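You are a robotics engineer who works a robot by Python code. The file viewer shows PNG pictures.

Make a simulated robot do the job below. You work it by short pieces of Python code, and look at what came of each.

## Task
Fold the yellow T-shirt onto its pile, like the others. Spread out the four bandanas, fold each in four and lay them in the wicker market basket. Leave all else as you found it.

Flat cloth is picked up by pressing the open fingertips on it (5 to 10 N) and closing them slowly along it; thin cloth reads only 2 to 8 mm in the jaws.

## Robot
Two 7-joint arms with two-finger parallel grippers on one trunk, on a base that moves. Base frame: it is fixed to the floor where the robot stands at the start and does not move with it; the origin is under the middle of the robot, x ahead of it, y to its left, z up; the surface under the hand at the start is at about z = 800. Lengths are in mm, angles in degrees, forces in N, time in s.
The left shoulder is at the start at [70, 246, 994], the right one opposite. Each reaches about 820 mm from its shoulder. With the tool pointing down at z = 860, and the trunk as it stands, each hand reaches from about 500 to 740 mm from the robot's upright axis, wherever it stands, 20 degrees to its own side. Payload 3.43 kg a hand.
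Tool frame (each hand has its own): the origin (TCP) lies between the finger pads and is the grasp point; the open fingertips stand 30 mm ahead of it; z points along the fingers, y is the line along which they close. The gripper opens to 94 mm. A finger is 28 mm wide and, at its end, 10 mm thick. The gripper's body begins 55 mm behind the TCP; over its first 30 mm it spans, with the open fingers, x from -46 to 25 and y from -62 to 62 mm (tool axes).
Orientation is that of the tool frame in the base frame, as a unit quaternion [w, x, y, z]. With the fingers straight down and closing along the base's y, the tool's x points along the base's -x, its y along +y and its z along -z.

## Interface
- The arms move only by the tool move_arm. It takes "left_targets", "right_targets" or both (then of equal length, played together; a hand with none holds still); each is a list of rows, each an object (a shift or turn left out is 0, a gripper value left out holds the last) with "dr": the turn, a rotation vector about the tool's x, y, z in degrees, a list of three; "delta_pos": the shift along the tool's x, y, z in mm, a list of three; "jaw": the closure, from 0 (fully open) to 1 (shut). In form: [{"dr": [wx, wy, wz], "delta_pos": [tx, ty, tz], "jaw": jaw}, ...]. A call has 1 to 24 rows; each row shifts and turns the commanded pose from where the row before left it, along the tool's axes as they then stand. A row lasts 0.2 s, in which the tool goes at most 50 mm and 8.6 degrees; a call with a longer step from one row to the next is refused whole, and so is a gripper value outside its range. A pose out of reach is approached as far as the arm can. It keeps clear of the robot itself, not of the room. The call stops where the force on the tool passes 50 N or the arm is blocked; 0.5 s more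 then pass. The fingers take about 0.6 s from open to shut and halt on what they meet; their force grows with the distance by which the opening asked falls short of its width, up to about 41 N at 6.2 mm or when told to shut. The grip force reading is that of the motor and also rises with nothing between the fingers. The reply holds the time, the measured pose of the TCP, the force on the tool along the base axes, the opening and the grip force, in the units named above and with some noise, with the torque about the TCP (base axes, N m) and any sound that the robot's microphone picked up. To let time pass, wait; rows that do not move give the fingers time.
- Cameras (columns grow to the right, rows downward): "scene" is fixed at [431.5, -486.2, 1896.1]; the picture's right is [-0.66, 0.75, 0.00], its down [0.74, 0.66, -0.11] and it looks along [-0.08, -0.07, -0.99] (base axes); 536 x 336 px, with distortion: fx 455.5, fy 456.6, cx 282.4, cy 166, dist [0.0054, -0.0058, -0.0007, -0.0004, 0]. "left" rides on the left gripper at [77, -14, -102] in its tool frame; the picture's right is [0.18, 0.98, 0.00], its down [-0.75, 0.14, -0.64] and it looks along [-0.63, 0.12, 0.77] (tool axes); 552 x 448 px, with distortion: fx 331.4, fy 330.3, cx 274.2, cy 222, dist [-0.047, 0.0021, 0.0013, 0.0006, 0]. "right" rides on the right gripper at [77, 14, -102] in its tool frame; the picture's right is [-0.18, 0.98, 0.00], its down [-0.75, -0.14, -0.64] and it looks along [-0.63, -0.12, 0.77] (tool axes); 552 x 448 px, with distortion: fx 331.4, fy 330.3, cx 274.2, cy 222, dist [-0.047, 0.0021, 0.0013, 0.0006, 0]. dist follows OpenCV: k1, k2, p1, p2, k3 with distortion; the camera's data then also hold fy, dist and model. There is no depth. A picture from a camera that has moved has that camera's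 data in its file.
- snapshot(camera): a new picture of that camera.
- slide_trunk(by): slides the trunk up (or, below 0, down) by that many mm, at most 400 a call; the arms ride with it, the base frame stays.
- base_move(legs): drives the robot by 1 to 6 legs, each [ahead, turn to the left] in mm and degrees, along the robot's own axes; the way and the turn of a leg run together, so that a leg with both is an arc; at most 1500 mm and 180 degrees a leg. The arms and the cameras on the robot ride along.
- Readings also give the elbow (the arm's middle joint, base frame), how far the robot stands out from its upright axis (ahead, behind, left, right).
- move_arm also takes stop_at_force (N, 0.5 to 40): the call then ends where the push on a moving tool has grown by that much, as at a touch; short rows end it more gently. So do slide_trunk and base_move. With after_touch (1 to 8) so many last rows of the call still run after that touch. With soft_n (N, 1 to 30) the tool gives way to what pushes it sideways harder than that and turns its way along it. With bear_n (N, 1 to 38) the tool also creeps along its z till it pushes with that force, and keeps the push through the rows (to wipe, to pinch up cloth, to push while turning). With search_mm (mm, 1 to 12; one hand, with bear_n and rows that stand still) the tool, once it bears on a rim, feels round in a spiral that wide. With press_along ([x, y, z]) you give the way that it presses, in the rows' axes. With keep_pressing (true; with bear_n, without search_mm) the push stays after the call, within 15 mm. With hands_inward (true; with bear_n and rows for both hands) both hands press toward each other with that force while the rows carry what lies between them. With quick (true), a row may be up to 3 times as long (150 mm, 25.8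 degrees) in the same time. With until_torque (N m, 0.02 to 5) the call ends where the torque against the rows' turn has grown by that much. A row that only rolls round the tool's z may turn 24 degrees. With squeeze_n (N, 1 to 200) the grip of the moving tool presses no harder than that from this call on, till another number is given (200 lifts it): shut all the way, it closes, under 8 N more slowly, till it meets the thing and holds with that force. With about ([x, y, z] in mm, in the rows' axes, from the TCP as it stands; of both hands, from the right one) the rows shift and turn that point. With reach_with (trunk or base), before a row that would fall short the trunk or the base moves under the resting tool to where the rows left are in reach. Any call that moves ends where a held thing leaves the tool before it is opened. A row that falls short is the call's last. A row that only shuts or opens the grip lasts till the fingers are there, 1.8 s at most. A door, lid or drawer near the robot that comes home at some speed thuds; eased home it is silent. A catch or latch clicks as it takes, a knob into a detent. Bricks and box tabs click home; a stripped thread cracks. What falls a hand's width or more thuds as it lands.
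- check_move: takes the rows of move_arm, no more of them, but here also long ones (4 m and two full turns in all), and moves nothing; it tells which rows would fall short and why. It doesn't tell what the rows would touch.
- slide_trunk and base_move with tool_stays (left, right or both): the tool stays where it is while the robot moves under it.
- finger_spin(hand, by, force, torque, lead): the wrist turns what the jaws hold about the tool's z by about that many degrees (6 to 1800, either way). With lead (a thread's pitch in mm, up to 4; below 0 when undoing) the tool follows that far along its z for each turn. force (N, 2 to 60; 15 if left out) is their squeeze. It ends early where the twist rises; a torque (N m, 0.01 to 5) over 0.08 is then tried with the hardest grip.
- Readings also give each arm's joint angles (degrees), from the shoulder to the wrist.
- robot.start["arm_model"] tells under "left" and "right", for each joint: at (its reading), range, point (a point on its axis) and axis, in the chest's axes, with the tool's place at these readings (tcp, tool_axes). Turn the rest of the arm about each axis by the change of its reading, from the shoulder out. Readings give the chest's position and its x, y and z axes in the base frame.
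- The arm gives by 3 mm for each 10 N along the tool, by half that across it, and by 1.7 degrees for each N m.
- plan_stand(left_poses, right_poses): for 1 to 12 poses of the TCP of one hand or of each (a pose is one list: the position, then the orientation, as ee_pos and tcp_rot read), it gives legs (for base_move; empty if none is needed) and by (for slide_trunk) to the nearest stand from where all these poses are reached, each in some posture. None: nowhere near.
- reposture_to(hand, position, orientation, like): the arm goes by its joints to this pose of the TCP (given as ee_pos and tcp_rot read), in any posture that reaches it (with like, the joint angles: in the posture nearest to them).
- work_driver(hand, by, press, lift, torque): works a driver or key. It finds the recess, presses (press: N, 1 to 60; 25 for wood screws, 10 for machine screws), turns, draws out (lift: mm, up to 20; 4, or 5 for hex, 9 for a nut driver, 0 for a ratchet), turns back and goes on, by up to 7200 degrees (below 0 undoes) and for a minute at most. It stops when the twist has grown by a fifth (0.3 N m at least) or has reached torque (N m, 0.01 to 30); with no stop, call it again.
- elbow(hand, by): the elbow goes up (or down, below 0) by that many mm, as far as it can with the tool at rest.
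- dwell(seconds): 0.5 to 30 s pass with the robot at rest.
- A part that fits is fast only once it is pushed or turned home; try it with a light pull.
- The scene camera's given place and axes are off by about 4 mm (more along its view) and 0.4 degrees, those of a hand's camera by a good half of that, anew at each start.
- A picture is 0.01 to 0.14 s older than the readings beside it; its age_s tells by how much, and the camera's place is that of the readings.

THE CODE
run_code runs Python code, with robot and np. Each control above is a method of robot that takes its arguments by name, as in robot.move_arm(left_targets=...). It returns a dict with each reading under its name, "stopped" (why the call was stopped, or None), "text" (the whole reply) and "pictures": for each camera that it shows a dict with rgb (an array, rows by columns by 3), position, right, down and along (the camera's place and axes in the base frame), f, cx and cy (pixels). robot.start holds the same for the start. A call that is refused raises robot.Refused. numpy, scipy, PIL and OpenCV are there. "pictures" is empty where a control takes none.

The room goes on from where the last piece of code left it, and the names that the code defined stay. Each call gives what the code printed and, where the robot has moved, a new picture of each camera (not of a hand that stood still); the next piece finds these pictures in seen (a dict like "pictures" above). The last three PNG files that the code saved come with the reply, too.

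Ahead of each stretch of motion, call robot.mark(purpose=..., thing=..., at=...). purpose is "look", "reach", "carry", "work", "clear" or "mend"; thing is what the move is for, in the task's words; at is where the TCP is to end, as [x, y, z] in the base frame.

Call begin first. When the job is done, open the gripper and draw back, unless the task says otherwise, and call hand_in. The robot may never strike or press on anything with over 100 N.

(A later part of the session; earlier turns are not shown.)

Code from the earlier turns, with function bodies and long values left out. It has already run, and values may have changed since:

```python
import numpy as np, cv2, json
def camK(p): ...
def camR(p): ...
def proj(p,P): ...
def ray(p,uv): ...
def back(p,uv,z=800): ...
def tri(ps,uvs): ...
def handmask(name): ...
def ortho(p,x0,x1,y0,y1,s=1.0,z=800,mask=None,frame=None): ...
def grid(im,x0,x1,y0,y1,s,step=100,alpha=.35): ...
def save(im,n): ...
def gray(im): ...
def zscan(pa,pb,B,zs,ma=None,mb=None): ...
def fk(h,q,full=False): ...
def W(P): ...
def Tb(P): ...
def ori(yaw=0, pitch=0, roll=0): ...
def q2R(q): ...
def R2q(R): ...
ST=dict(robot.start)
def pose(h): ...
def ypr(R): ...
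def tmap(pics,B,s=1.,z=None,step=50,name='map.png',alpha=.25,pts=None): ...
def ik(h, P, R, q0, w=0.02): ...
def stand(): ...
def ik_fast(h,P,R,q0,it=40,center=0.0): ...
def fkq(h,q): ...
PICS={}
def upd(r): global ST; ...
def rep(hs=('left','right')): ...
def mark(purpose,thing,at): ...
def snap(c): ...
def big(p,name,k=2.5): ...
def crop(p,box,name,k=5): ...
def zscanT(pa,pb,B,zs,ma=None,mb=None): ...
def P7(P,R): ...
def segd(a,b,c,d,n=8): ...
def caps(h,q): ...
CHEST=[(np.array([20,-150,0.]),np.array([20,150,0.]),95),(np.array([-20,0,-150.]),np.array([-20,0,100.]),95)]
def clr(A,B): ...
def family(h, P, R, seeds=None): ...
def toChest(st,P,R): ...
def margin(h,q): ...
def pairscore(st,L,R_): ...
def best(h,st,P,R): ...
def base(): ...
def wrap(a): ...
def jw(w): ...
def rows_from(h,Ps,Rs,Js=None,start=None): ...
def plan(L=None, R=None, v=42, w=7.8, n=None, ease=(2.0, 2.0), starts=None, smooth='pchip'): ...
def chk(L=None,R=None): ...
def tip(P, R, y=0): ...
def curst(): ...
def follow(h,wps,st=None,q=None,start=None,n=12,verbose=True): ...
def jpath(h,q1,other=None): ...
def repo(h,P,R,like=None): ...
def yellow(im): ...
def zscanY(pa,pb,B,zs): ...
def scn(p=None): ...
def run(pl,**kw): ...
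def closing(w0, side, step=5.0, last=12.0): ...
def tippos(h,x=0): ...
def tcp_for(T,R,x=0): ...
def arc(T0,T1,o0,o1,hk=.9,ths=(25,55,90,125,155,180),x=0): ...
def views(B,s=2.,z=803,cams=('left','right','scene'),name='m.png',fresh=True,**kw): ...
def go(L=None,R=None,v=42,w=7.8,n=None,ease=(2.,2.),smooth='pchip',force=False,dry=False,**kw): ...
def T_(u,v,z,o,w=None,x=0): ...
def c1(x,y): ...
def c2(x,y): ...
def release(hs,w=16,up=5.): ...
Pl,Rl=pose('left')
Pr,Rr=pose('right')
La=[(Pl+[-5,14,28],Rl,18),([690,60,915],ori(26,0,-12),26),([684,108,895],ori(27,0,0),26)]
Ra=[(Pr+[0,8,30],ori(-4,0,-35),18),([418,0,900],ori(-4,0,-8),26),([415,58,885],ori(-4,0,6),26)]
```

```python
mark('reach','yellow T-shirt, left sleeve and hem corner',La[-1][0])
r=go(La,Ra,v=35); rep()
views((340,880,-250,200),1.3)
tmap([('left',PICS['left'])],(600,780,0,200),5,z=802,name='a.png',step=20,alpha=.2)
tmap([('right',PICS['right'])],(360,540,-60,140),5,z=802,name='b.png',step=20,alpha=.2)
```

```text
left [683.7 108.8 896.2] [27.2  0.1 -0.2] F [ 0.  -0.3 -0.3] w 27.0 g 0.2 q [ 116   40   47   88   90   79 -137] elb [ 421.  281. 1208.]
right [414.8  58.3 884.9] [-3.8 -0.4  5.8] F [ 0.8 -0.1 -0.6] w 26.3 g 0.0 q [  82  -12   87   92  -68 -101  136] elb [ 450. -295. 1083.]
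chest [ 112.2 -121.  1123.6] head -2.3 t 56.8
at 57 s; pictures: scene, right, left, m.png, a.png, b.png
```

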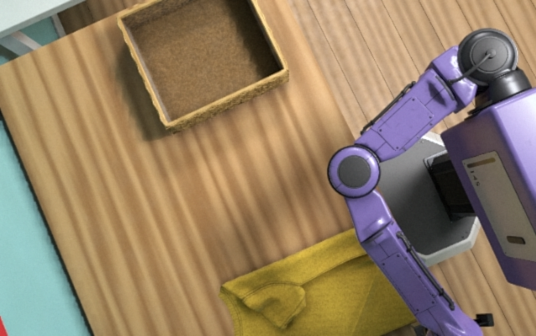

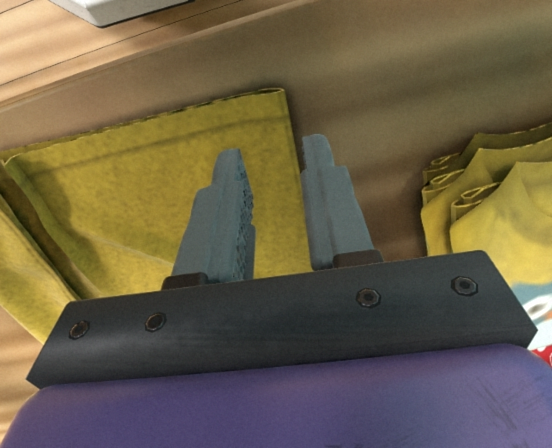

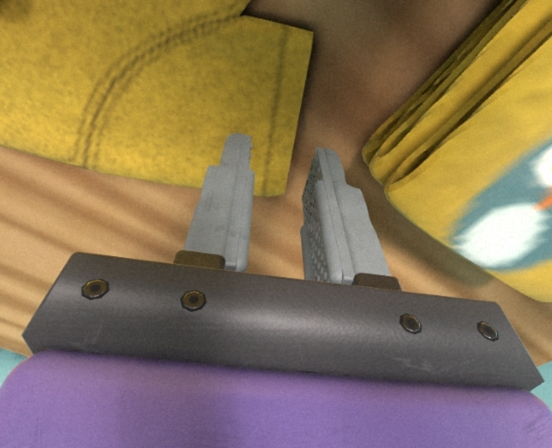

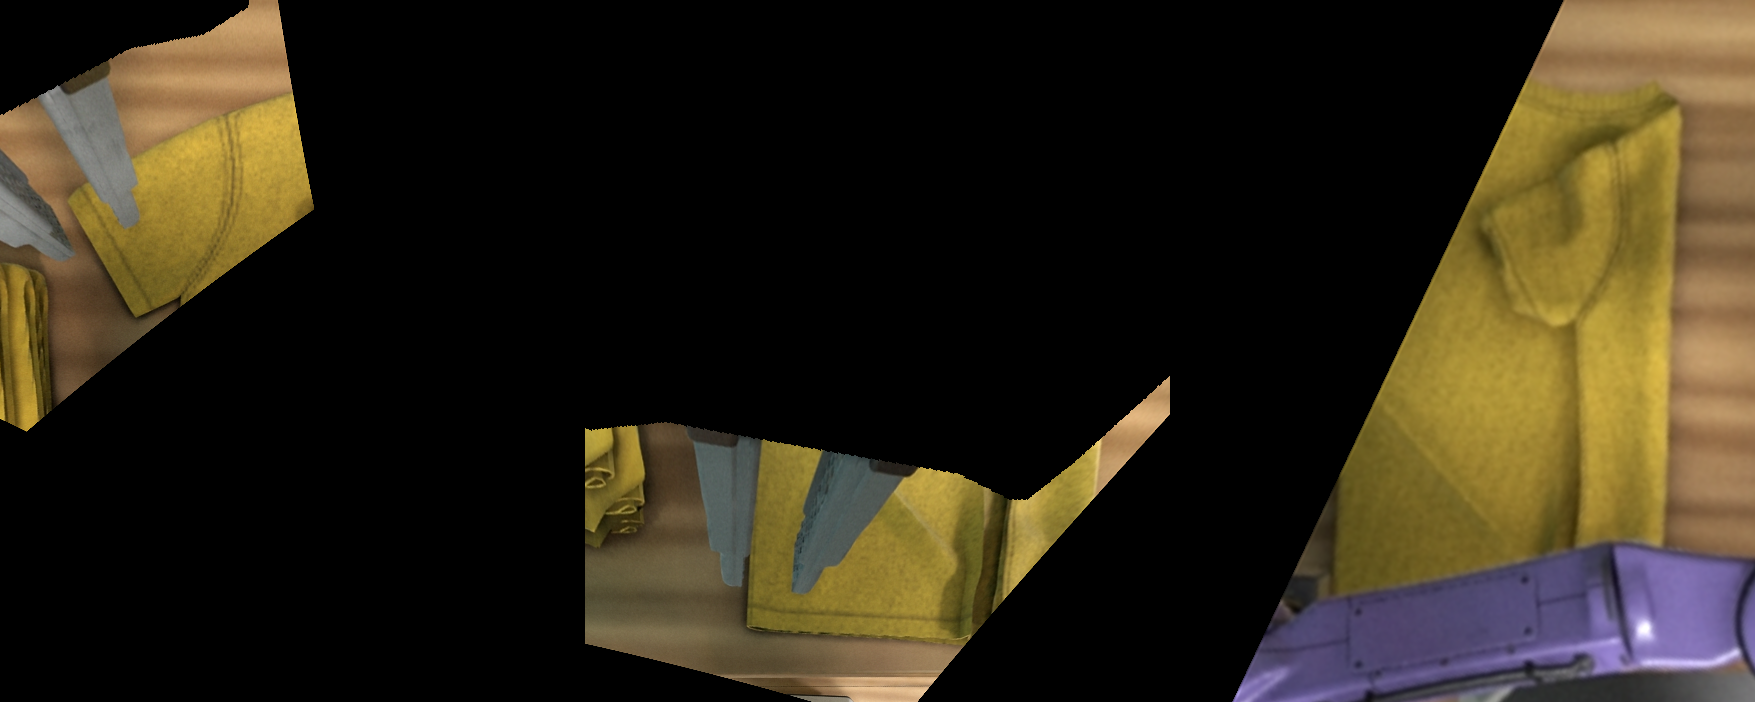

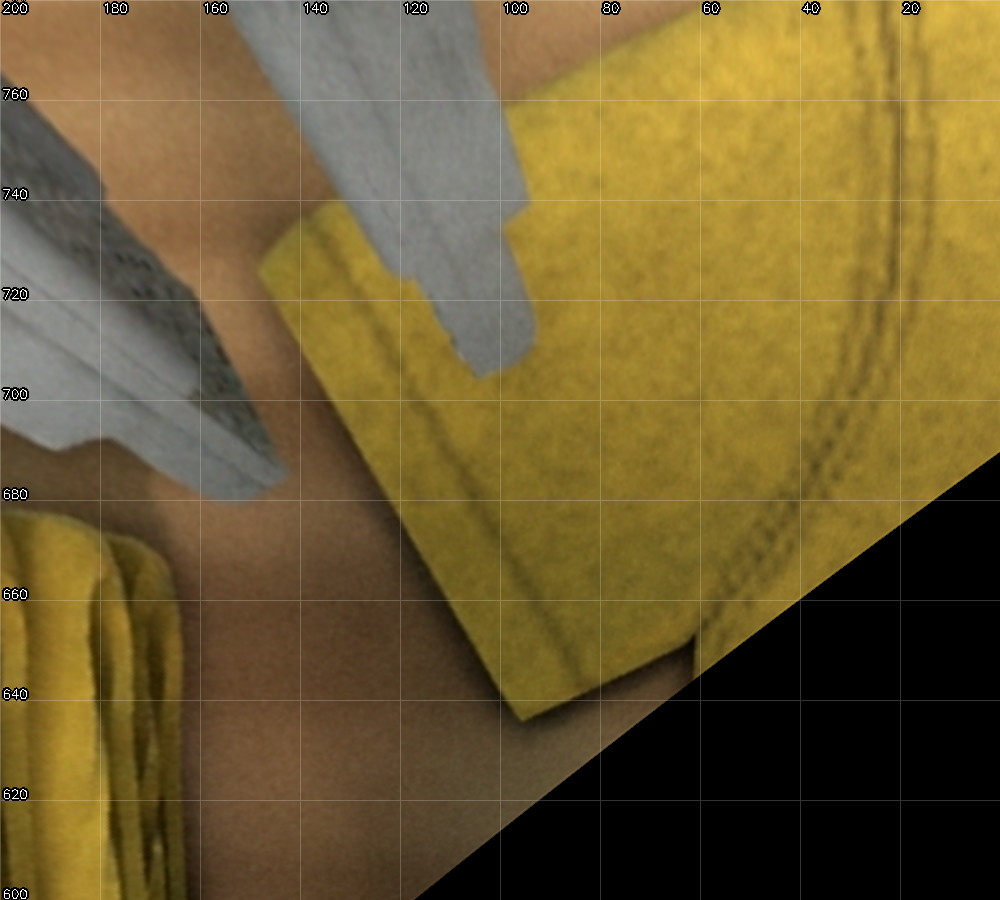

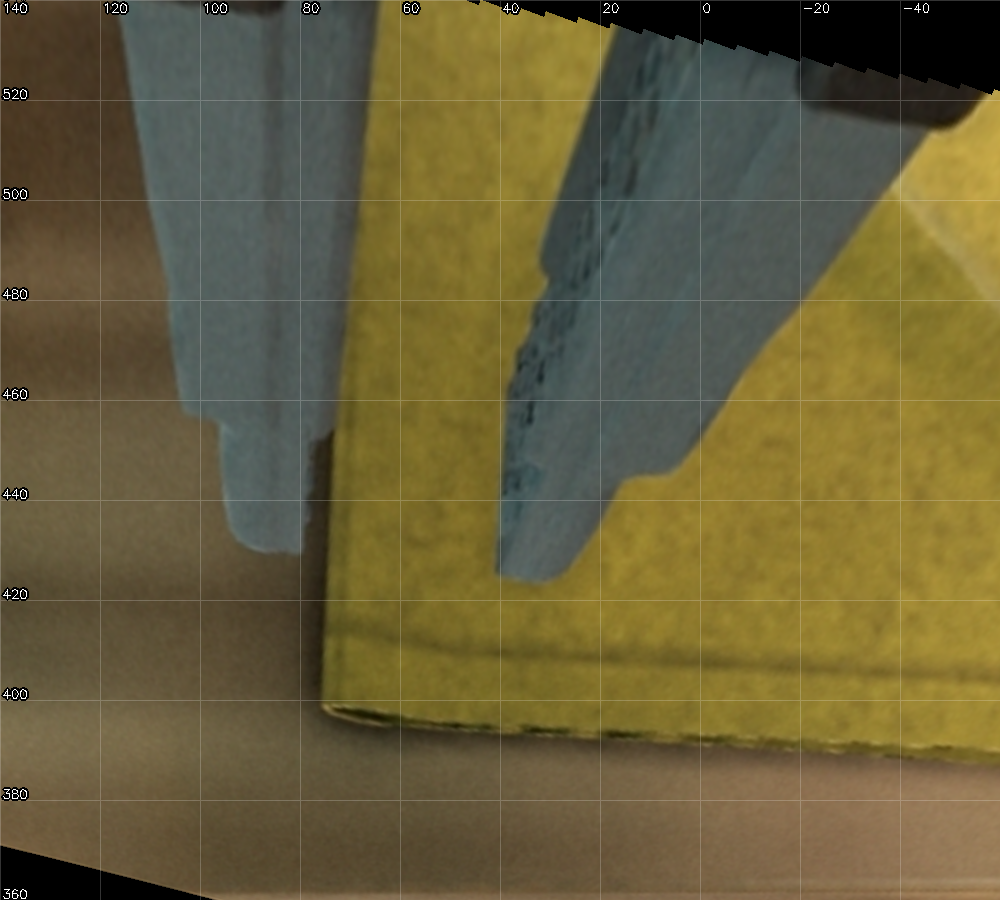

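```python
def pinch(sides,force=7,wait=4,step=4.):
    hs=list(sides)
    rows={h:closing(ST[h+'_grip_width'],sides[h],step=step) for h in hs}; n=max(len(x) for x in rows.values())
    pl={h:[{} for _ in range(wait)]+rows[h]+[{}]*(n-len(rows[h])) for h in hs}
    return run(pl,bear_n=force)
La=[([690.5,117.2,860],ori(30),26),([690.5,117.2,835],ori(30),26)]
Ra=[([416,66,858],ori(-3),26),([416,66,835],ori(-3),26)]
mark('reach','yellow T-shirt, left sleeve and hem corner',La[-1][0])
r=go(La,Ra,v=25); rep()
r=pinch({'left':-1,'right':-1}); rep()
tl=tippos('left'); tr=tippos('right'); print(tl,tr)
AL=arc(tl,[tl[0]-14,-134,822],(30,0,0),(-34,0,35),hk=.85)
AR=arc(tr,[tr[0]-6,-60,815],(-3,0,0),(-3,0,45),hk=.9)
follow('left',AL); go(AL,AR,v=25,w=6.5,dry=True)
```

```text
left [690.6 117.1 834.4] [29.6 -0.3  0.4] F [-0.1 -0.1  0.9] w 27.0 g 0.1 q [ 107   38   47   82   90   73 -134] elb [ 436.  272. 1176.]
right [416.   65.4 834.3] [-3.2  0.1  0.1] F [ 0.9  0.1 -0.5] w 26.3 g 0.0 q [  79  -17   82   83  -69 -100  133] elb [ 438. -268. 1067.]
chest [ 112.3 -121.  1123.6] head -2.3 t 58.2
['left_mean force: [-0.21, 2.57, 6.81]', 'right_mean force: [0.55, 1.8, 5.97]']
left [694.9 107.3 832.3] [30.   0.1  0.1] F [-1.1  2.3  7.7] w 2.2 g 41.3 q [ 106   36   48   81   90   72 -133] elb [ 441.  264. 1173.]
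right [414.7  55.8 832.7] [-3.1  0.4  0.2] F [0.4 2.  6.8] w 3.0 g 6.7 q [  79  -15   81   85  -70 -100  133] elb [ 442. -277. 1069.]
chest [ 110.6 -121.2 1123.7] head -2.3 t 60.4
[694.92868328 107.42282188 802.30012005] [414.89630629  55.86212082 802.70101977]
left [695.18848857  93.74150765 876.55054211] [ 112   32   47   80   90   81 -143] err 0.0 elbow [317. 381.  76.]
left [692.95294091  50.47373285 920.16934018] [ 116   23   47   79   89   89 -152] err 0.0 elbow [325. 341. 102.]
left [687.61384885 -22.30426759 943.53864195] [ 117   10   48   74   88   96 -159] err 0.1 elbow [336. 274. 115.]
left [680.83352856 -94.48356848 929.3307044 ] [ 114   -4   48   67   85   98 -165] err 0.1 elbow [340. 203. 101.]
left [ 675.19219531 -136.32956537  890.45693023] [ 110  -14   45   62   81   95 -168] err 0.1 elbow [337. 157.  73.]
left [ 671.3064871  -148.26549249  846.57456133] [ 105  -18   42   62   76   90 -166] err 0.0 elbow [336. 138.  49.]
17 rows: every row is in reach
at 60 s; pictures: scene, right, left
```

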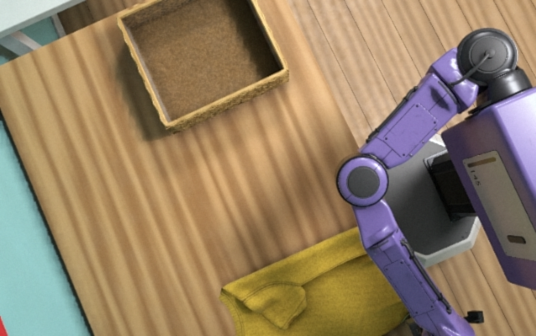

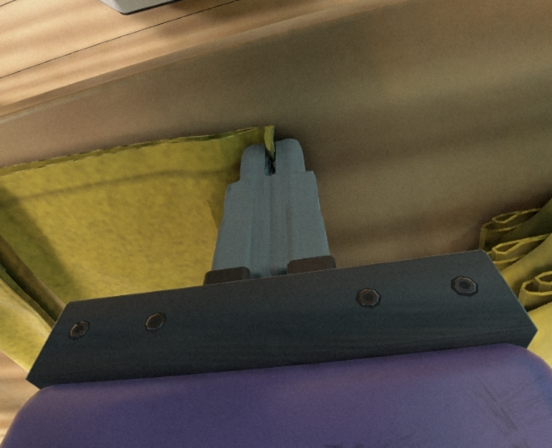

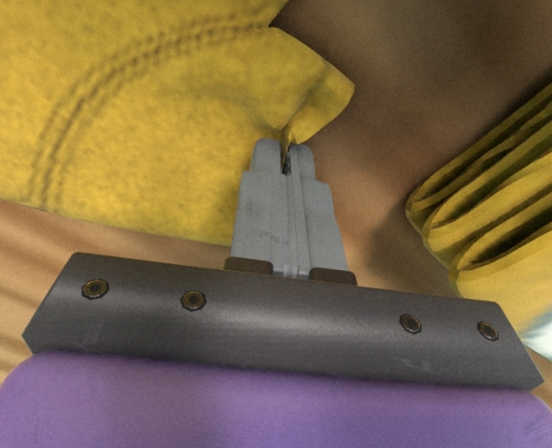

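```python
mark('work','yellow T-shirt: fold the left side in',AL[-1][0])
r=go(AL,AR,v=25,w=6.5); rep()
views((340,880,-250,100),1.6)
```

```text
left [ 671.6 -148.5  842.1] [-34.   -0.5  34.9] F [-0.5 -0.4  0.6] w 2.2 g 41.4 q [ 104  -18   42   61   76   91 -166] elb [ 454.    3. 1169.]
right [408.8 -82.  833. ] [-2.9 -0.3 45. ] F [ 0.6  0.6 -2. ] w 2.6 g 5.5 q [  55   42   90  130 -110  -52  103] elb [ 359. -548.  989.]
chest [ 112.2 -121.5 1123.5] head -2.3 t 64.3
at 64 s; pictures: scene, right, left, m.png
```

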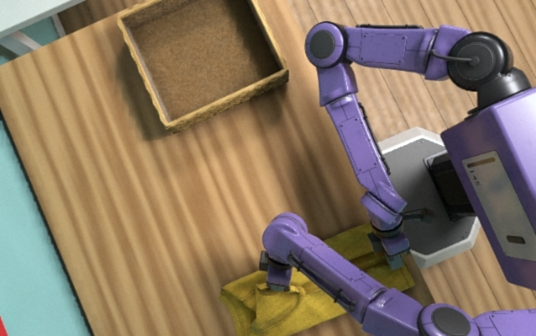

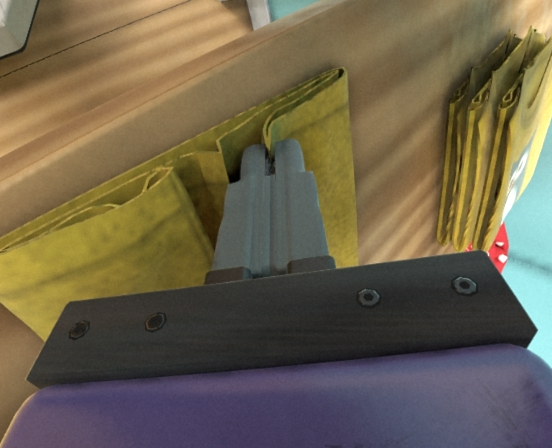

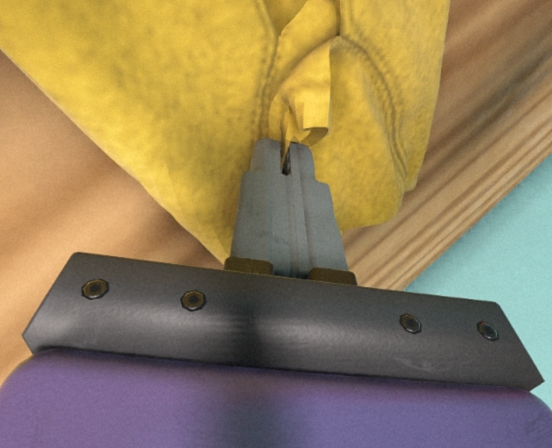

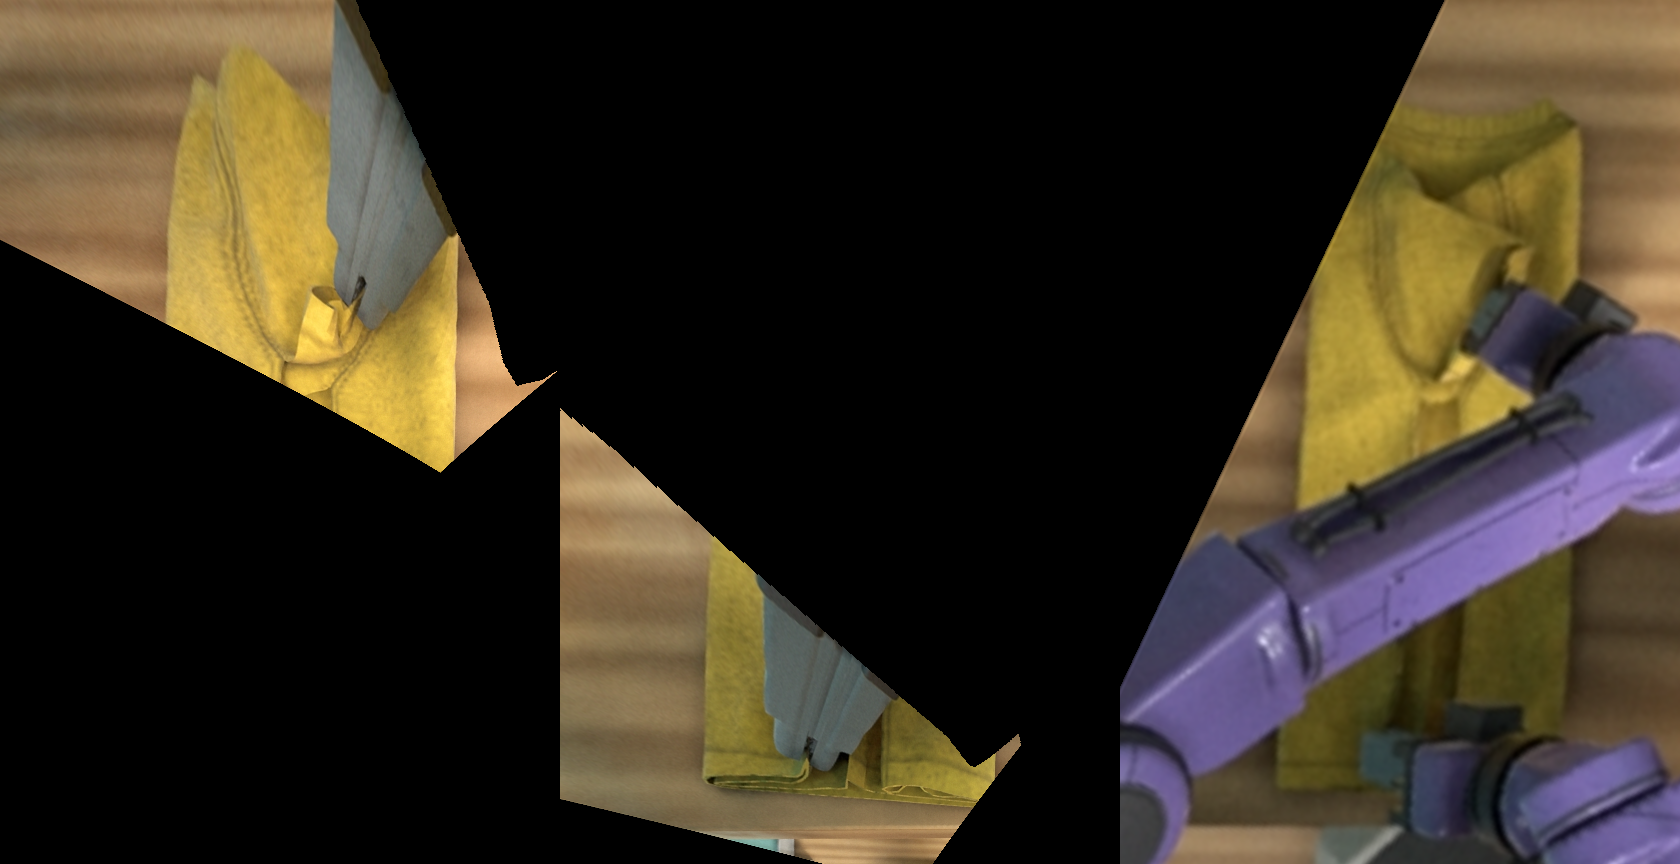

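```python
Pl,Rl=pose('left'); Pr,Rr=pose('right')
r=go([(Pl+[-3,-7,3],Rl)],[(Pr+[0,-10,3],Rr)],v=10,ease=(0,0),n=2)
mark('clear','yellow T-shirt',[720,-30,930])
release(('left','right'),w=15,up=4)
Pl,Rl=pose('left'); Pr,Rr=pose('right')
La=[(Pl+[-14,-18,22],Rl,18),([660,-120,915],ori(-5,0,20),30),([690,-20,935],ori(50,-12,5),36),([715,-25,925],ori(90,-22,0),36)]
Ra=[(Pr+[0,-20,20],Rr,18),([440,-200,900],ori(-15,0,20),30),([590,-260,935],ori(-55,-12,0),36),([705,-190,925],ori(-90,-22,0),36)]
follow('left',La); follow('right',Ra); go(La,Ra,dry=True)
```

```text
left [ 654.88349358 -173.8695673   871.7       ] [ 108  -20   45   62   77   95 -168] err 0.0 elbow [328. 127.  62.]
left [ 660. -120.  915.] [ 111   -4   52   66   86   99 -155] err 0.1 elbow [344. 201.  88.]
left [690. -20. 935.] [ 108   21   58   68   99   96 -121] err 0.2 elbow [339. 328.  73.]
left [715. -25. 925.] [104  32  64  76 105  73 -75] err 0.3 elbow [325. 377.  51.]
right [ 408.80915422 -112.09286306  859.8       ] [  59   49   91  136 -104  -51  100] err 0.0 elbow [ 252. -445. -109.]
right [ 440. -200.  900.] [ 78  53  91 139 -80 -83 123] err 0.2 elbow [ 263. -460.  -40.]
right [ 590. -260.  935.] [  91   42   88  100  -46 -102  142] err 0.0 elbow [ 305. -418.    4.]
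right [ 705. -190.  925.] [ 88  24  89  71 -50 -87 157] err 0.1 elbow [ 346. -337.  -10.]
21 rows: every row is in reach
at 66 s; pictures: scene, right, left
```

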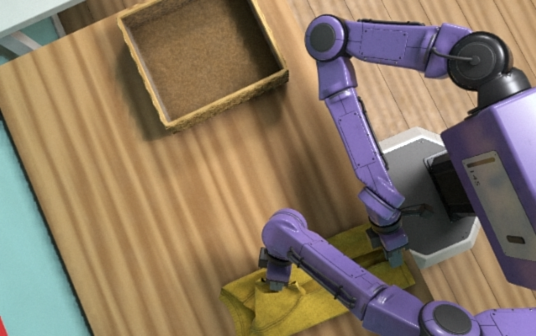

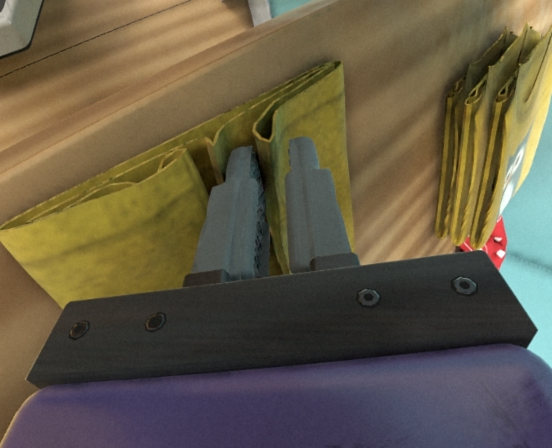

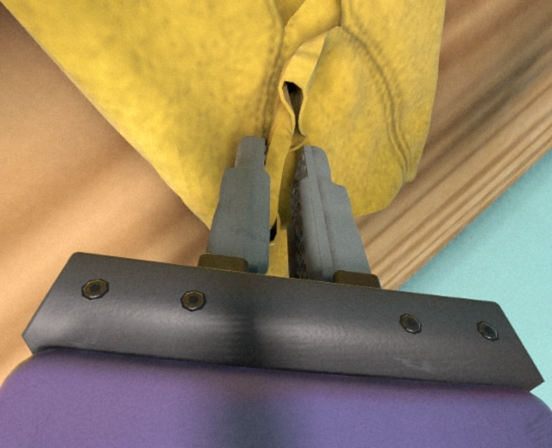

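```python
qL=follow('left',La,verbose=False)[-1][0]; qR=follow('right',Ra,verbose=False)[-1][0]
def simfold(uA,uB,zc=1124,yl=90,yr=-90,pt=-22,endroll=35):
    ql,qr=qL.copy(),qR.copy()
    def both(st,Ls,Rs,ql,qr):
        for a,b in zip(Ls,Rs):
            (ql,e1),=follow('left',[a],st=st,q=ql,verbose=False); (qr,e2),=follow('right',[b],st=st,q=qr,verbose=False)
            print(a[0].round(),ql.round().astype(int),round(e1),'|',qr.round().astype(int),round(e2),'clr',round(clr(caps('left',ql)[2:],caps('right',qr)[2:])),round(clr(caps('left',ql)[3:],CHEST)))
        return ql,qr
    A=arc([785,-48,805],[412,-28,822],(yl,pt,5),(yl,pt,-endroll),hk=.85,ths=(0,40,75,110,145,180)); Bb=arc([780,-172,805],[405,-152,822],(yr,pt,-5),(yr,pt,endroll),hk=.85,ths=(0,40,75,110,145,180))
    ql,qr=both((uA,-123,-2.3,zc),A[:3],Bb[:3],ql,qr); print('base')
    ql,qr=both((uB,-117,-2.3,zc),A[3:],Bb[3:],ql,qr)
simfold(172,50); print(); simfold(150,20)
```

```text
[788. -37. 833.] [ 92  23  64  60 108  73 -85] 0 | [ 79  13  89  50 -49 -86 144] 0 clr 32 470
[739. -34. 937.] [109  38  63  91 100  66 -63] 0 | [ 90  29  88  84 -56 -81 164] 0 clr 33 382
[641. -30. 992.] [124  52  61 121  88  63 -40] 0 | [129  33  56 115 -52 -52 171] 0 clr 33 259
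base
[525. -24. 992.] [125  52  59 125  78  59 -29] 0 | [143  24  42 119 -55 -33 171] 0 clr 31 240
[432. -20. 936.] [118  57  56 143  47  62  -4] 21 | [169 -15  32 141 -36  17 158] 0 clr 25 148
[395. -19. 845.] [ 66  59  76 143  -6  78  -2] 33 | [145 -22  35 142   1  52 106] 1 clr 19 133

[788. -37. 833.] [ 90  18  65  49 109  78 -91] 0 | [ 79   6  90  36 -47 -90 139] 0 clr 32 492
[739. -34. 937.] [107  35  64  84 102  68 -67] 0 | [ 90  26  88  77 -54 -82 161] 0 clr 33 404
[641. -30. 992.] [122  50  61 116  90  63 -43] 0 | [123  34  61 110 -53 -57 171] 0 clr 33 281
base
[525. -24. 992.] [123  50  59 118  81  58 -33] 0 | [135  27  48 112 -57 -40 171] 0 clr 31 270
[432. -20. 936.] [124  57  50 142  46  57  -2] 0 | [166 -17  28 135 -49  17 170] 0 clr 27 154
[395. -19. 845.] [ 88  57  58 143   0  70   9] 13 | [144 -22  31 138  -2  47 109] 0 clr 19 139
at 66 s; pictures: none, as the robot has not moved
```

```python
Pl,Rl=pose('left'); Pr,Rr=pose('right')
La=[(Pl+[-18,-25,17],Rl,18),([655,-130,915],ori(-5,0,20),30),([690,-20,940],ori(50,-10,5),36),([725,-35,925],ori(90,-16,0),36)]
Ra=[(Pr+[0,-20,20],Rr,18),([440,-200,900],ori(10,0,20),30),([590,-260,935],ori(55,10,0),36),([715,-185,925],ori(90,16,0),36)]
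qL=follow('left',La)[-1][0]; qR=follow('right',Ra)[-1][0]; go(La,Ra,dry=True)
def simfold(uA,uB,zc=1124,pt=16,endroll=35):
    ql,qr=qL.copy(),qR.copy()
    def both(st,Ls,Rs,ql,qr):
        for a,b in zip(Ls,Rs):
            (ql,e1),=follow('left',[a],st=st,q=ql,verbose=False); (qr,e2),=follow('right',[b],st=st,q=qr,verbose=False)
            print(a[0].round(),ql.round().astype(int),round(e1),'|',qr.round().astype(int),round(e2),'clr',round(clr(caps('left',ql)[2:],caps('right',qr)[2:])),round(clr(caps('left',ql)[3:],CHEST)))
        return ql,qr
    A=arc([785,-48,805],[412,-28,822],(90,-pt,5),(90,-pt,-endroll),hk=.85,ths=(0,40,75,110,145,180)); Bb=arc([780,-172,805],[405,-152,822],(90,pt,5),(90,pt,-endroll),hk=.85,ths=(0,40,75,110,145,180))
    ql,qr=both((uA,-123,-2.3,zc),A[:3],Bb[:3],ql,qr); print('base')
    ql,qr=both((uB,-117,-2.3,zc),A[3:],Bb[3:],ql,qr)
simfold(160,0)
```

```text
left [ 650.88349358 -180.8695673   866.7       ] [ 107  -22   45   61   77   95 -167] err 0.0 elbow [326. 121.  57.]
left [ 655. -130.  915.] [ 111   -6   52   66   86  100 -155] err 0.1 elbow [343. 194.  87.]
left [690. -20. 940.] [ 110   21   58   70   98   95 -120] err 0.2 elbow [338. 328.  78.]
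left [725. -35. 925.] [105  26  63  71 101  77 -75] err 0.2 elbow [336. 349.  57.]
right [ 408.80915422 -112.09286306  859.8       ] [  59   49   91  136 -104  -51  100] err 0.0 elbow [ 252. -445. -109.]
right [ 440. -200.  900.] [ 80  52  91 134 -68 -84  92] err 0.3 elbow [ 269. -456.  -35.]
right [ 590. -260.  935.] [  83   46   97  110  -63 -101   38] err 0.0 elbow [ 292. -433.  -22.]
right [ 715. -185.  925.] [  79   18  106   65  -61 -103  -15] err 0.3 elbow [ 351. -306.  -46.]
20 rows: every row is in reach
[788. -40. 834.] [ 92  17  62  53 104  78 -85] 0 | [ 73   6 105  41 -64 -99 -30] 0 clr 50 481
[739. -37. 938.] [110  32  62  86  97  71 -63] 0 | [  79   23  105   79  -64 -100   -7] 0 clr 50 393
[641. -32. 993.] [125  46  60 117  87  68 -41] 0 | [  84   35  104  110  -66 -100   14] 0 clr 50 272
base
[525. -27. 993.] [124  43  59 112  81  63 -36] 0 | [ 83  33 105 106 -77 -96  11] 0 clr 48 290
[432. -22. 937.] [125  50  51 137  50  60  -5] 0 | [ 77  40  97 130 -97 -95  30] 0 clr 45 173
[395. -21. 846.] [109  44  43 142   8  69  20] 0 | [  64   40   85  134 -128  -93   40] 0 clr 41 143
at 66 s; pictures: scene
```

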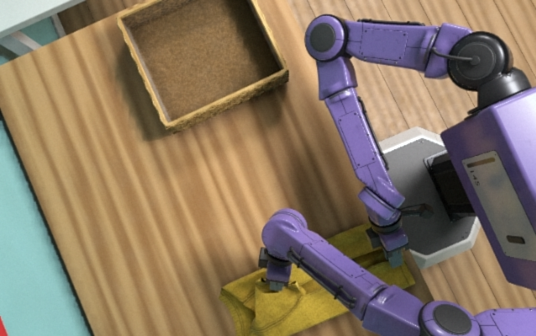

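```python
mark('reach','yellow T-shirt, shoulders',[775,-37,925])
r=go(La,Ra); 
r=upd(robot.base_move(legs=[[50,0]])); rep(); print(base())
views((340,880,-250,100),1.6)
```

```text
left [772.6 -38.2 926.3] [ 89.8 -16.1  -0. ] F [-0.4  0.  -0.3] w 36.3 g 0.0 q [102  27  68  71  96  80 -74] elb [ 513.  215. 1170.]
right [ 761.7 -188.   926.4] [89.7 15.9 -0. ] F [-0.   0.1 -1.2] w 36.3 g 0.1 q [  78   17  107   65  -61 -104  -14] elb [ 498. -444. 1075.]
chest [ 159.  -123.3 1124.1] head -2.5 t 72.3
(np.float64(161.60020034677913), np.float64(-121.43469540407655), np.float64(-2.299999999999997))
at 72 s; pictures: scene, right, left, m.png
```

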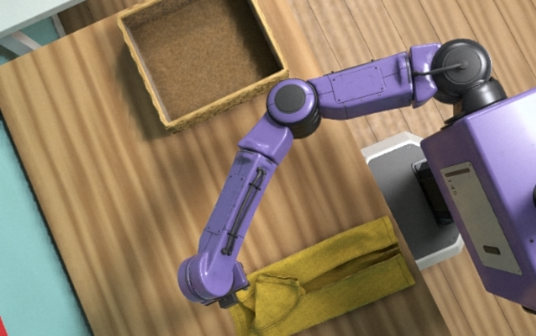

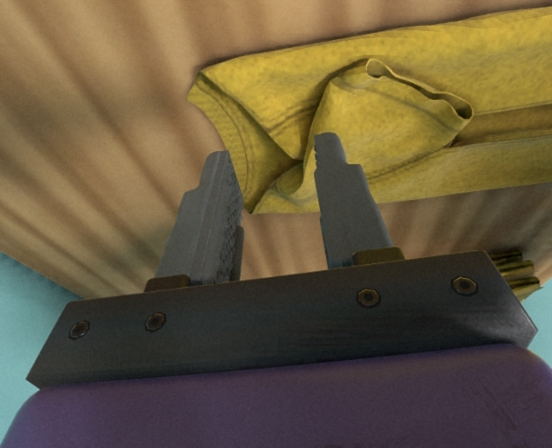

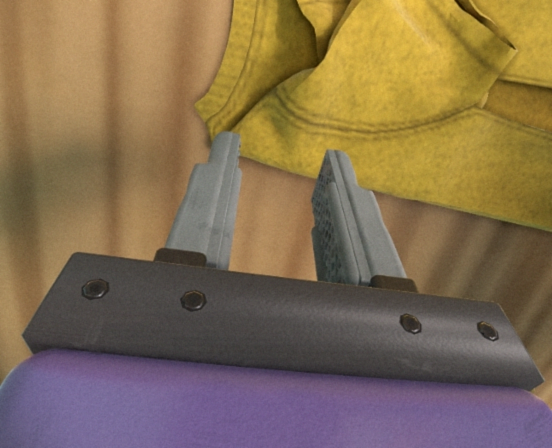

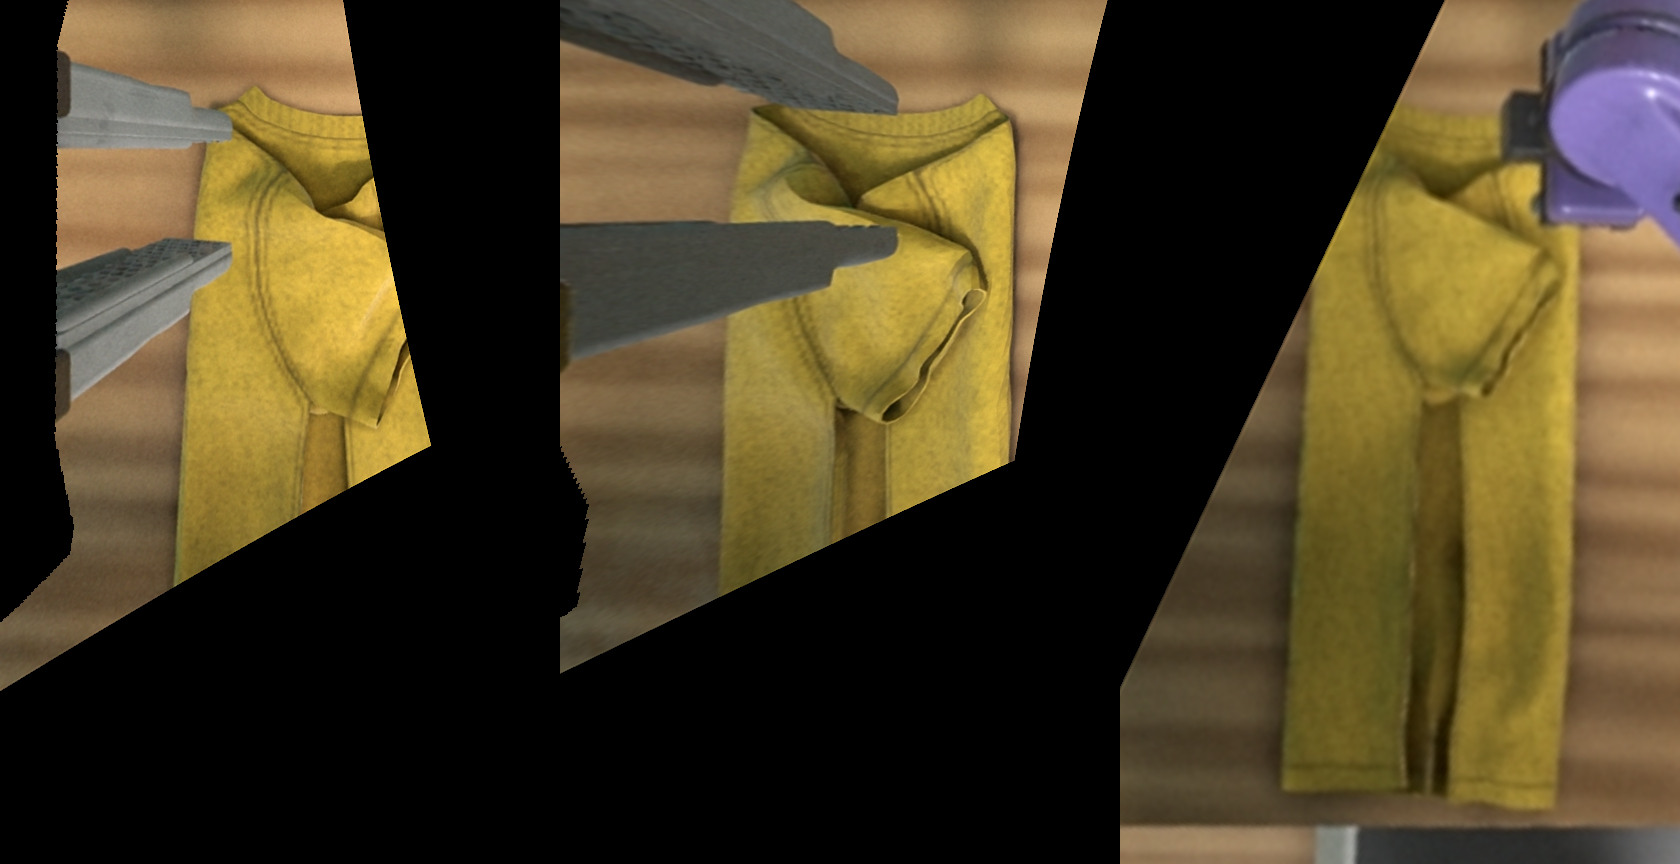

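```python
La=[T_(803,-40,850,(88,-16,3),37,-14),T_(805.5,-40,811,(88,-16,5),37,-14)]
Ra=[T_(800,-175,850,(88,16,3),37,14),T_(803.5,-174,811,(88,16,5),37,14)]
mark('reach','yellow T-shirt, shoulders',La[-1][0])
r=go(La,Ra,v=25); rep()
r=pinch({'left':1,'right':1},force=8,wait=5); rep()
tl=tippos('left',-14); tr=tippos('right',14); print(tl,tr)
```

```text
left [809.  -45.4 842. ] [ 88.  -16.    5.1] F [0.1 0.  0.1] w 36.3 g 0.0 q [ 89  12  67  41 100  86 -93] elb [ 531.  141. 1107.]
right [ 805.6 -169.3  842.2] [87.9 16.   5.1] F [ 0.7  0.2 -0.6] w 36.3 g 0.1 q [ 78 -10 107  12 -64 -98 -41] elb [ 499. -307. 1077.]
chest [ 160.9 -123.3 1124.7] head -2.5 t 74.3
['right hand out of reach, approached as far as the arm can: row 3 (row 3: the arm is stretched; short by 0.0 mm and 0.0 degrees)']
left [808.1 -47.1 835.3] [ 88.  -16.    5.1] F [ 0.8 -0.1  3.3] w 36.3 g 0.2 q [ 88  11  67  40 100  85 -93] elb [ 531.  137. 1103.]
right [ 803.  -167.6  835.4] [87.9 16.   5. ] F [1.  0.3 0.3] w 36.3 g 0.0 q [ 77  -8 106  16 -64 -98 -40] elb [ 500. -314. 1070.]
chest [ 160.2 -123.1 1124.8] head -2.5 t 75.5
[805.62252827 -41.84982483 802.71204605] [ 800.21443935 -172.70773365  802.81579782]
at 75 s; pictures: scene, right, left
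```

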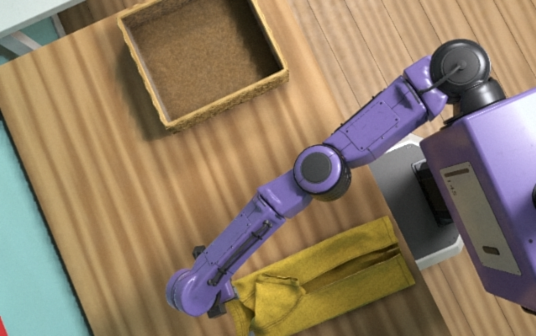

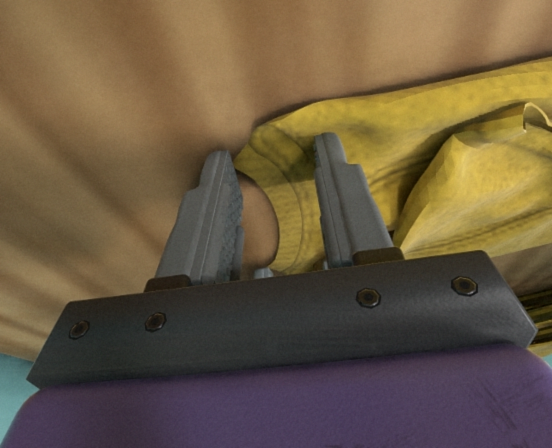

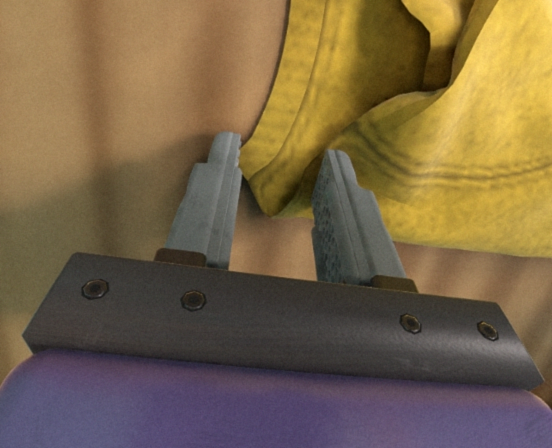

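```python
rows=closing(36.3,1,step=4.)
pl={'left':[{},{},{}]+rows,'right':[{'delta_pos':[0,1.5,0]},{},{}]+rows}
r=run(pl,bear_n=8); rep()
tl=tippos('left',-14); tr=tippos('right',14); print(tl,tr)
```

```text
['right hand out of reach, approached as far as the arm can: row 5 (row 5: joint 4 at its end (1 is at the shoulder); short by 1.0 mm and 0.0 degrees)']
left [804.  -48.3 834.9] [ 88.  -15.9   4.8] F [ 2.4 -0.2  6.8] w 28.9 g 0.1 q [ 88  12  67  42  99  84 -92] elb [ 531.  143. 1104.]
right [ 799.6 -166.5  834.8] [87.8 15.8  5.2] F [ 2.5 -0.9  9.7] w 26.6 g 0.0 q [ 77  -7 106  19 -64 -98 -38] elb [ 501. -321. 1067.]
chest [ 159.2 -123.4 1124.7] head -2.5 t 77.3
[801.68733392 -42.96963733 802.31401654] [ 796.75016213 -171.76533446  802.24081271]
at 77 s; pictures: scene, right, left
```

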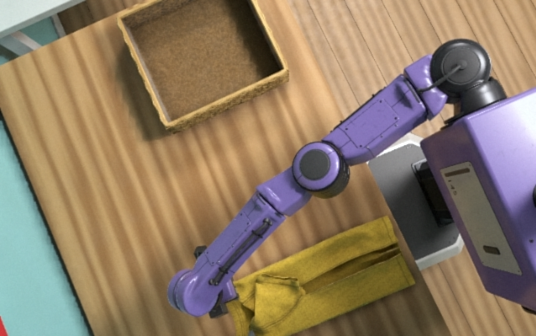

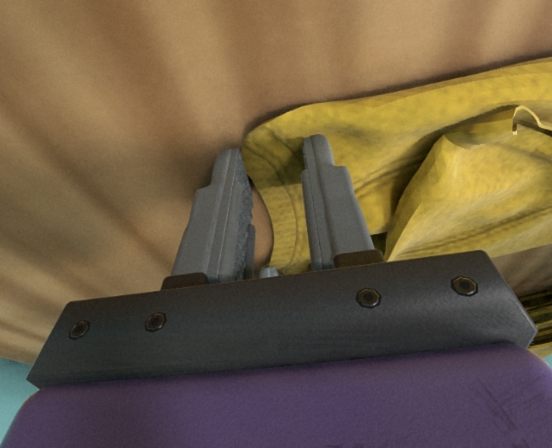

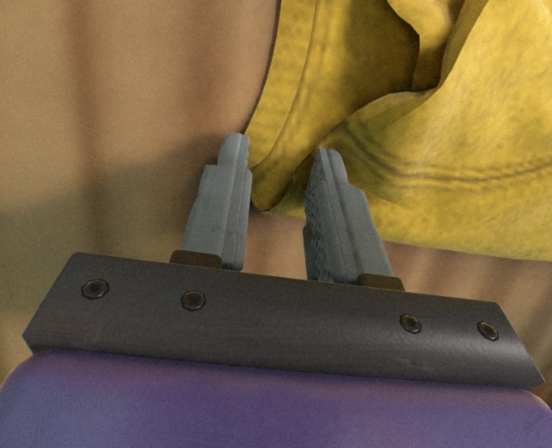

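```python
r=run({'left':closing(28.9,1,step=4.),'right':closing(26.6,1,step=4.)[:-2]+[{},{},{}]}) if len(closing(28.9,1,step=4.))==len(closing(26.6,1,step=4.))+1 else None
rep()
tl=tippos('left',-14); tr=tippos('right',14); print(tl,tr)
```

```text
['left_mean force: [2.16, -1.36, 7.41]', 'right_mean force: [2.88, -0.63, 7.76]']
left [792.1 -48.2 835.8] [ 88.1 -16.    4.8] F [ 2.3 -0.   7.6] w 3.3 g 13.2 q [ 89  16  67  50  99  82 -88] elb [ 529.  161. 1111.]
right [ 788.2 -166.   836. ] [87.9 16.3  4.9] F [3.  0.8 8. ] w 0.0 g 32.0 q [ 75   1 104  35 -64 -97 -31] elb [ 503. -363. 1055.]
chest [ 159.4 -123.4 1124.7] head -2.5 t 78.8
[789.77837832 -42.9177417  803.19984998] [ 785.44556288 -170.89575852  803.38076093]
at 79 s; pictures: scene, right, left
```

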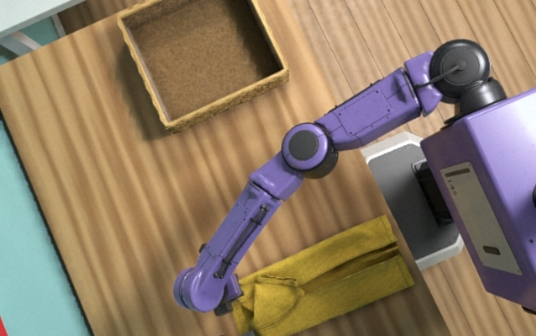

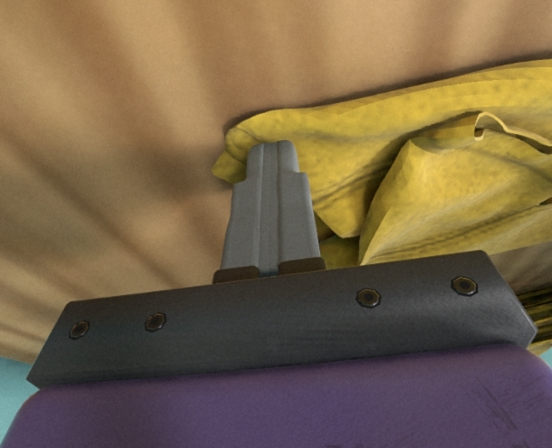

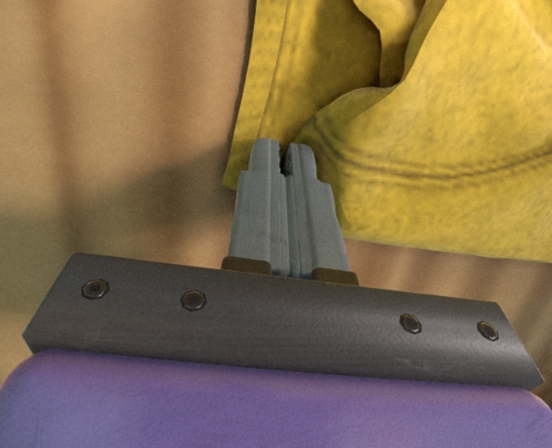

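```python
Pl,Rl=pose('left'); Pr,Rr=pose('right')
mark('mend','yellow T-shirt, shoulders',[788,-165,850])
r=go([(Pl+[0,0,7],Rl),(Pl+[-2,0,16],Rl)],[(Pr+[0,0,10],Rr,0),T_(788,-170,822,(88,12,0),40,14)],v=8,ease=(0,1)); rep()
views((700,860,-220,0),3.5,cams=('left','right'),step=20)
```

```text
left [790.2 -48.1 847.7] [ 88.2 -15.9   5. ] F [ 0.7 -0.1 -0.3] w 3.3 g 12.7 q [ 91  17  68  52  98  82 -86] elb [ 528.  167. 1119.]
right [ 787.9 -162.3  848.9] [88.2 11.6 -0. ] F [-0.5  0.2 -1.4] w 40.3 g 0.1 q [ 76   5 100  46 -68 -95 -23] elb [ 504. -381. 1062.]
chest [ 161.2 -123.2 1124.6] head -2.5 t 79.9
at 80 s; pictures: scene, right, left, m.png
```

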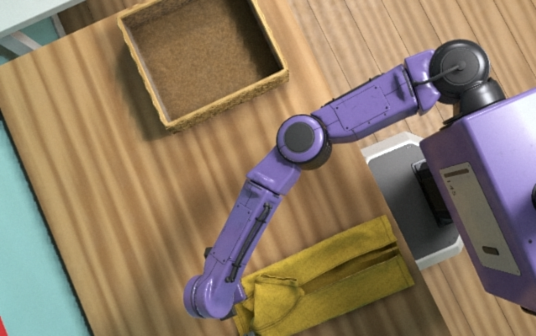

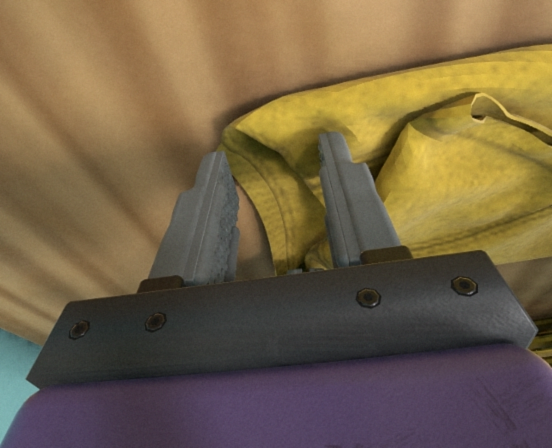

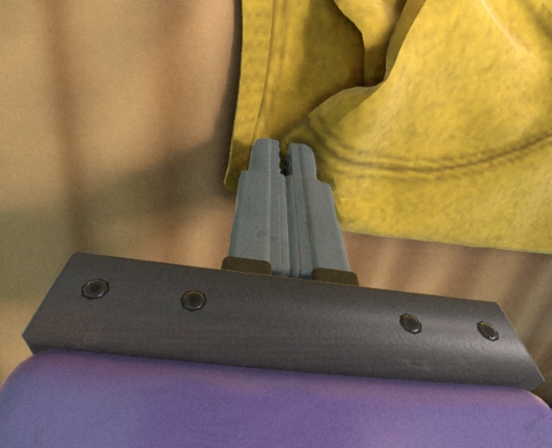

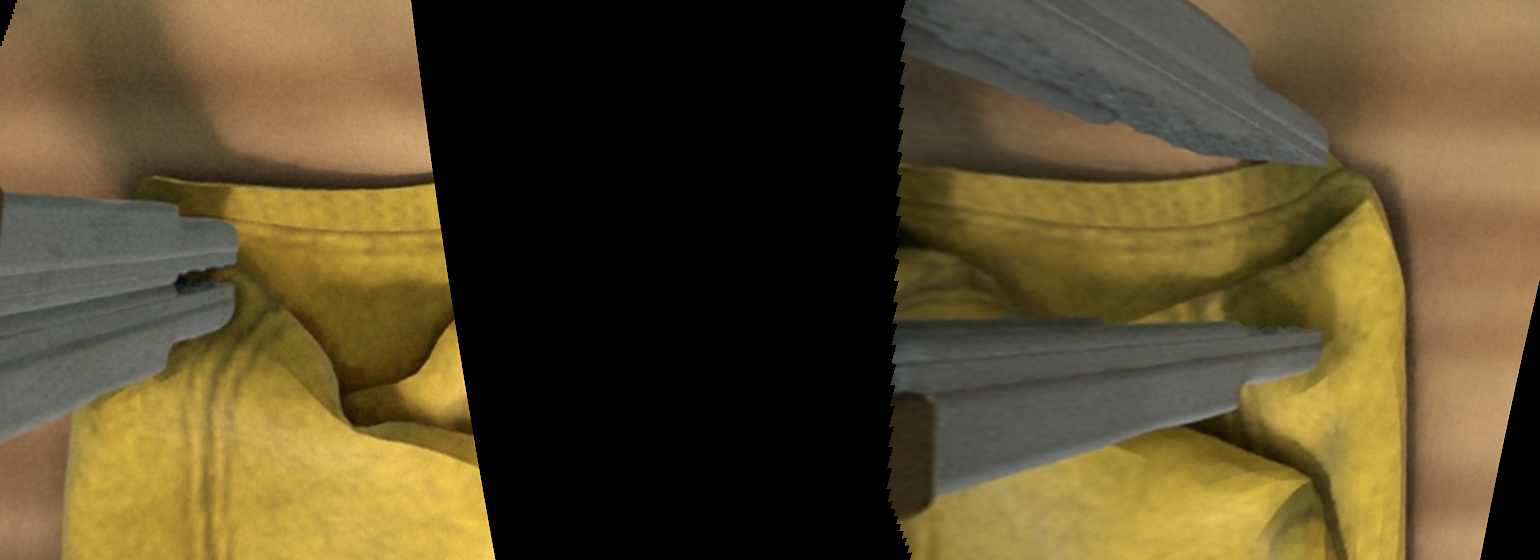

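```python
mark('mend','yellow T-shirt, shoulders',[808,-167,833])
r=upd(robot.base_move(legs=[[45,0]],tool_stays='both')); rep()
tl=tippos('left',-14)
La=[(tcp_for(tl+[0,0,-3],ori(88,-24,5),-14),ori(88,-24,5))]*2
Ra=[T_(806,-168,822,(88,2,3),36),T_(807,-168,810,(88,0,3),36)]
go(La,Ra,v=12,dry=True)
```

```text
left [789.1 -47.6 848.4] [ 88.2 -15.9   5. ] F [ 0.3  0.1 -0.2] w 3.3 g 12.6 q [ 94  26  67  71  96  76 -75] elb [ 562.  208. 1133.]
right [ 786.4 -162.   849.5] [88.1 11.7 -0.1] F [ 0.7 -0.  -0.9] w 40.3 g 0.0 q [ 75  14  99  66 -69 -95 -12] elb [ 541. -430. 1054.]
chest [ 204.5 -125.1 1125.2] head -2.5 t 81.6
6 rows: every row is in reach
at 82 s; pictures: scene
```

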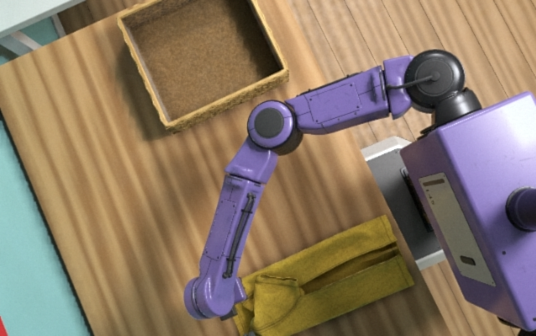

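```python
Ra=[T_(802,-168,822,(88,2,3),37),T_(803.5,-168,809,(88,0,3),37)]
r=go(La,Ra,v=12); 
r=pinch({'right':1},force=8,wait=5); rep()
```

```text
['left_mean force: [0.25, 0.24, -0.63]', 'right_mean force: [2.17, -0.76, 7.57]']
left [789.2 -42.7 846. ] [ 88.1 -24.    4.9] F [ 0.3  0.3 -0.6] w 3.3 g 13.3 q [ 90  30  71  72 100  73 -80] elb [ 555.  229. 1118.]
right [ 789.9 -167.4  834.1] [88.3  0.2  2.9] F [ 2.4 -0.1  7.9] w 4.1 g 6.4 q [  78    6   92   54  -65 -103  -10] elb [ 549. -388. 1066.]
chest [ 204.3 -125.1 1125.2] head -2.4 t 86.0
at 86 s; pictures: scene, right, left
```

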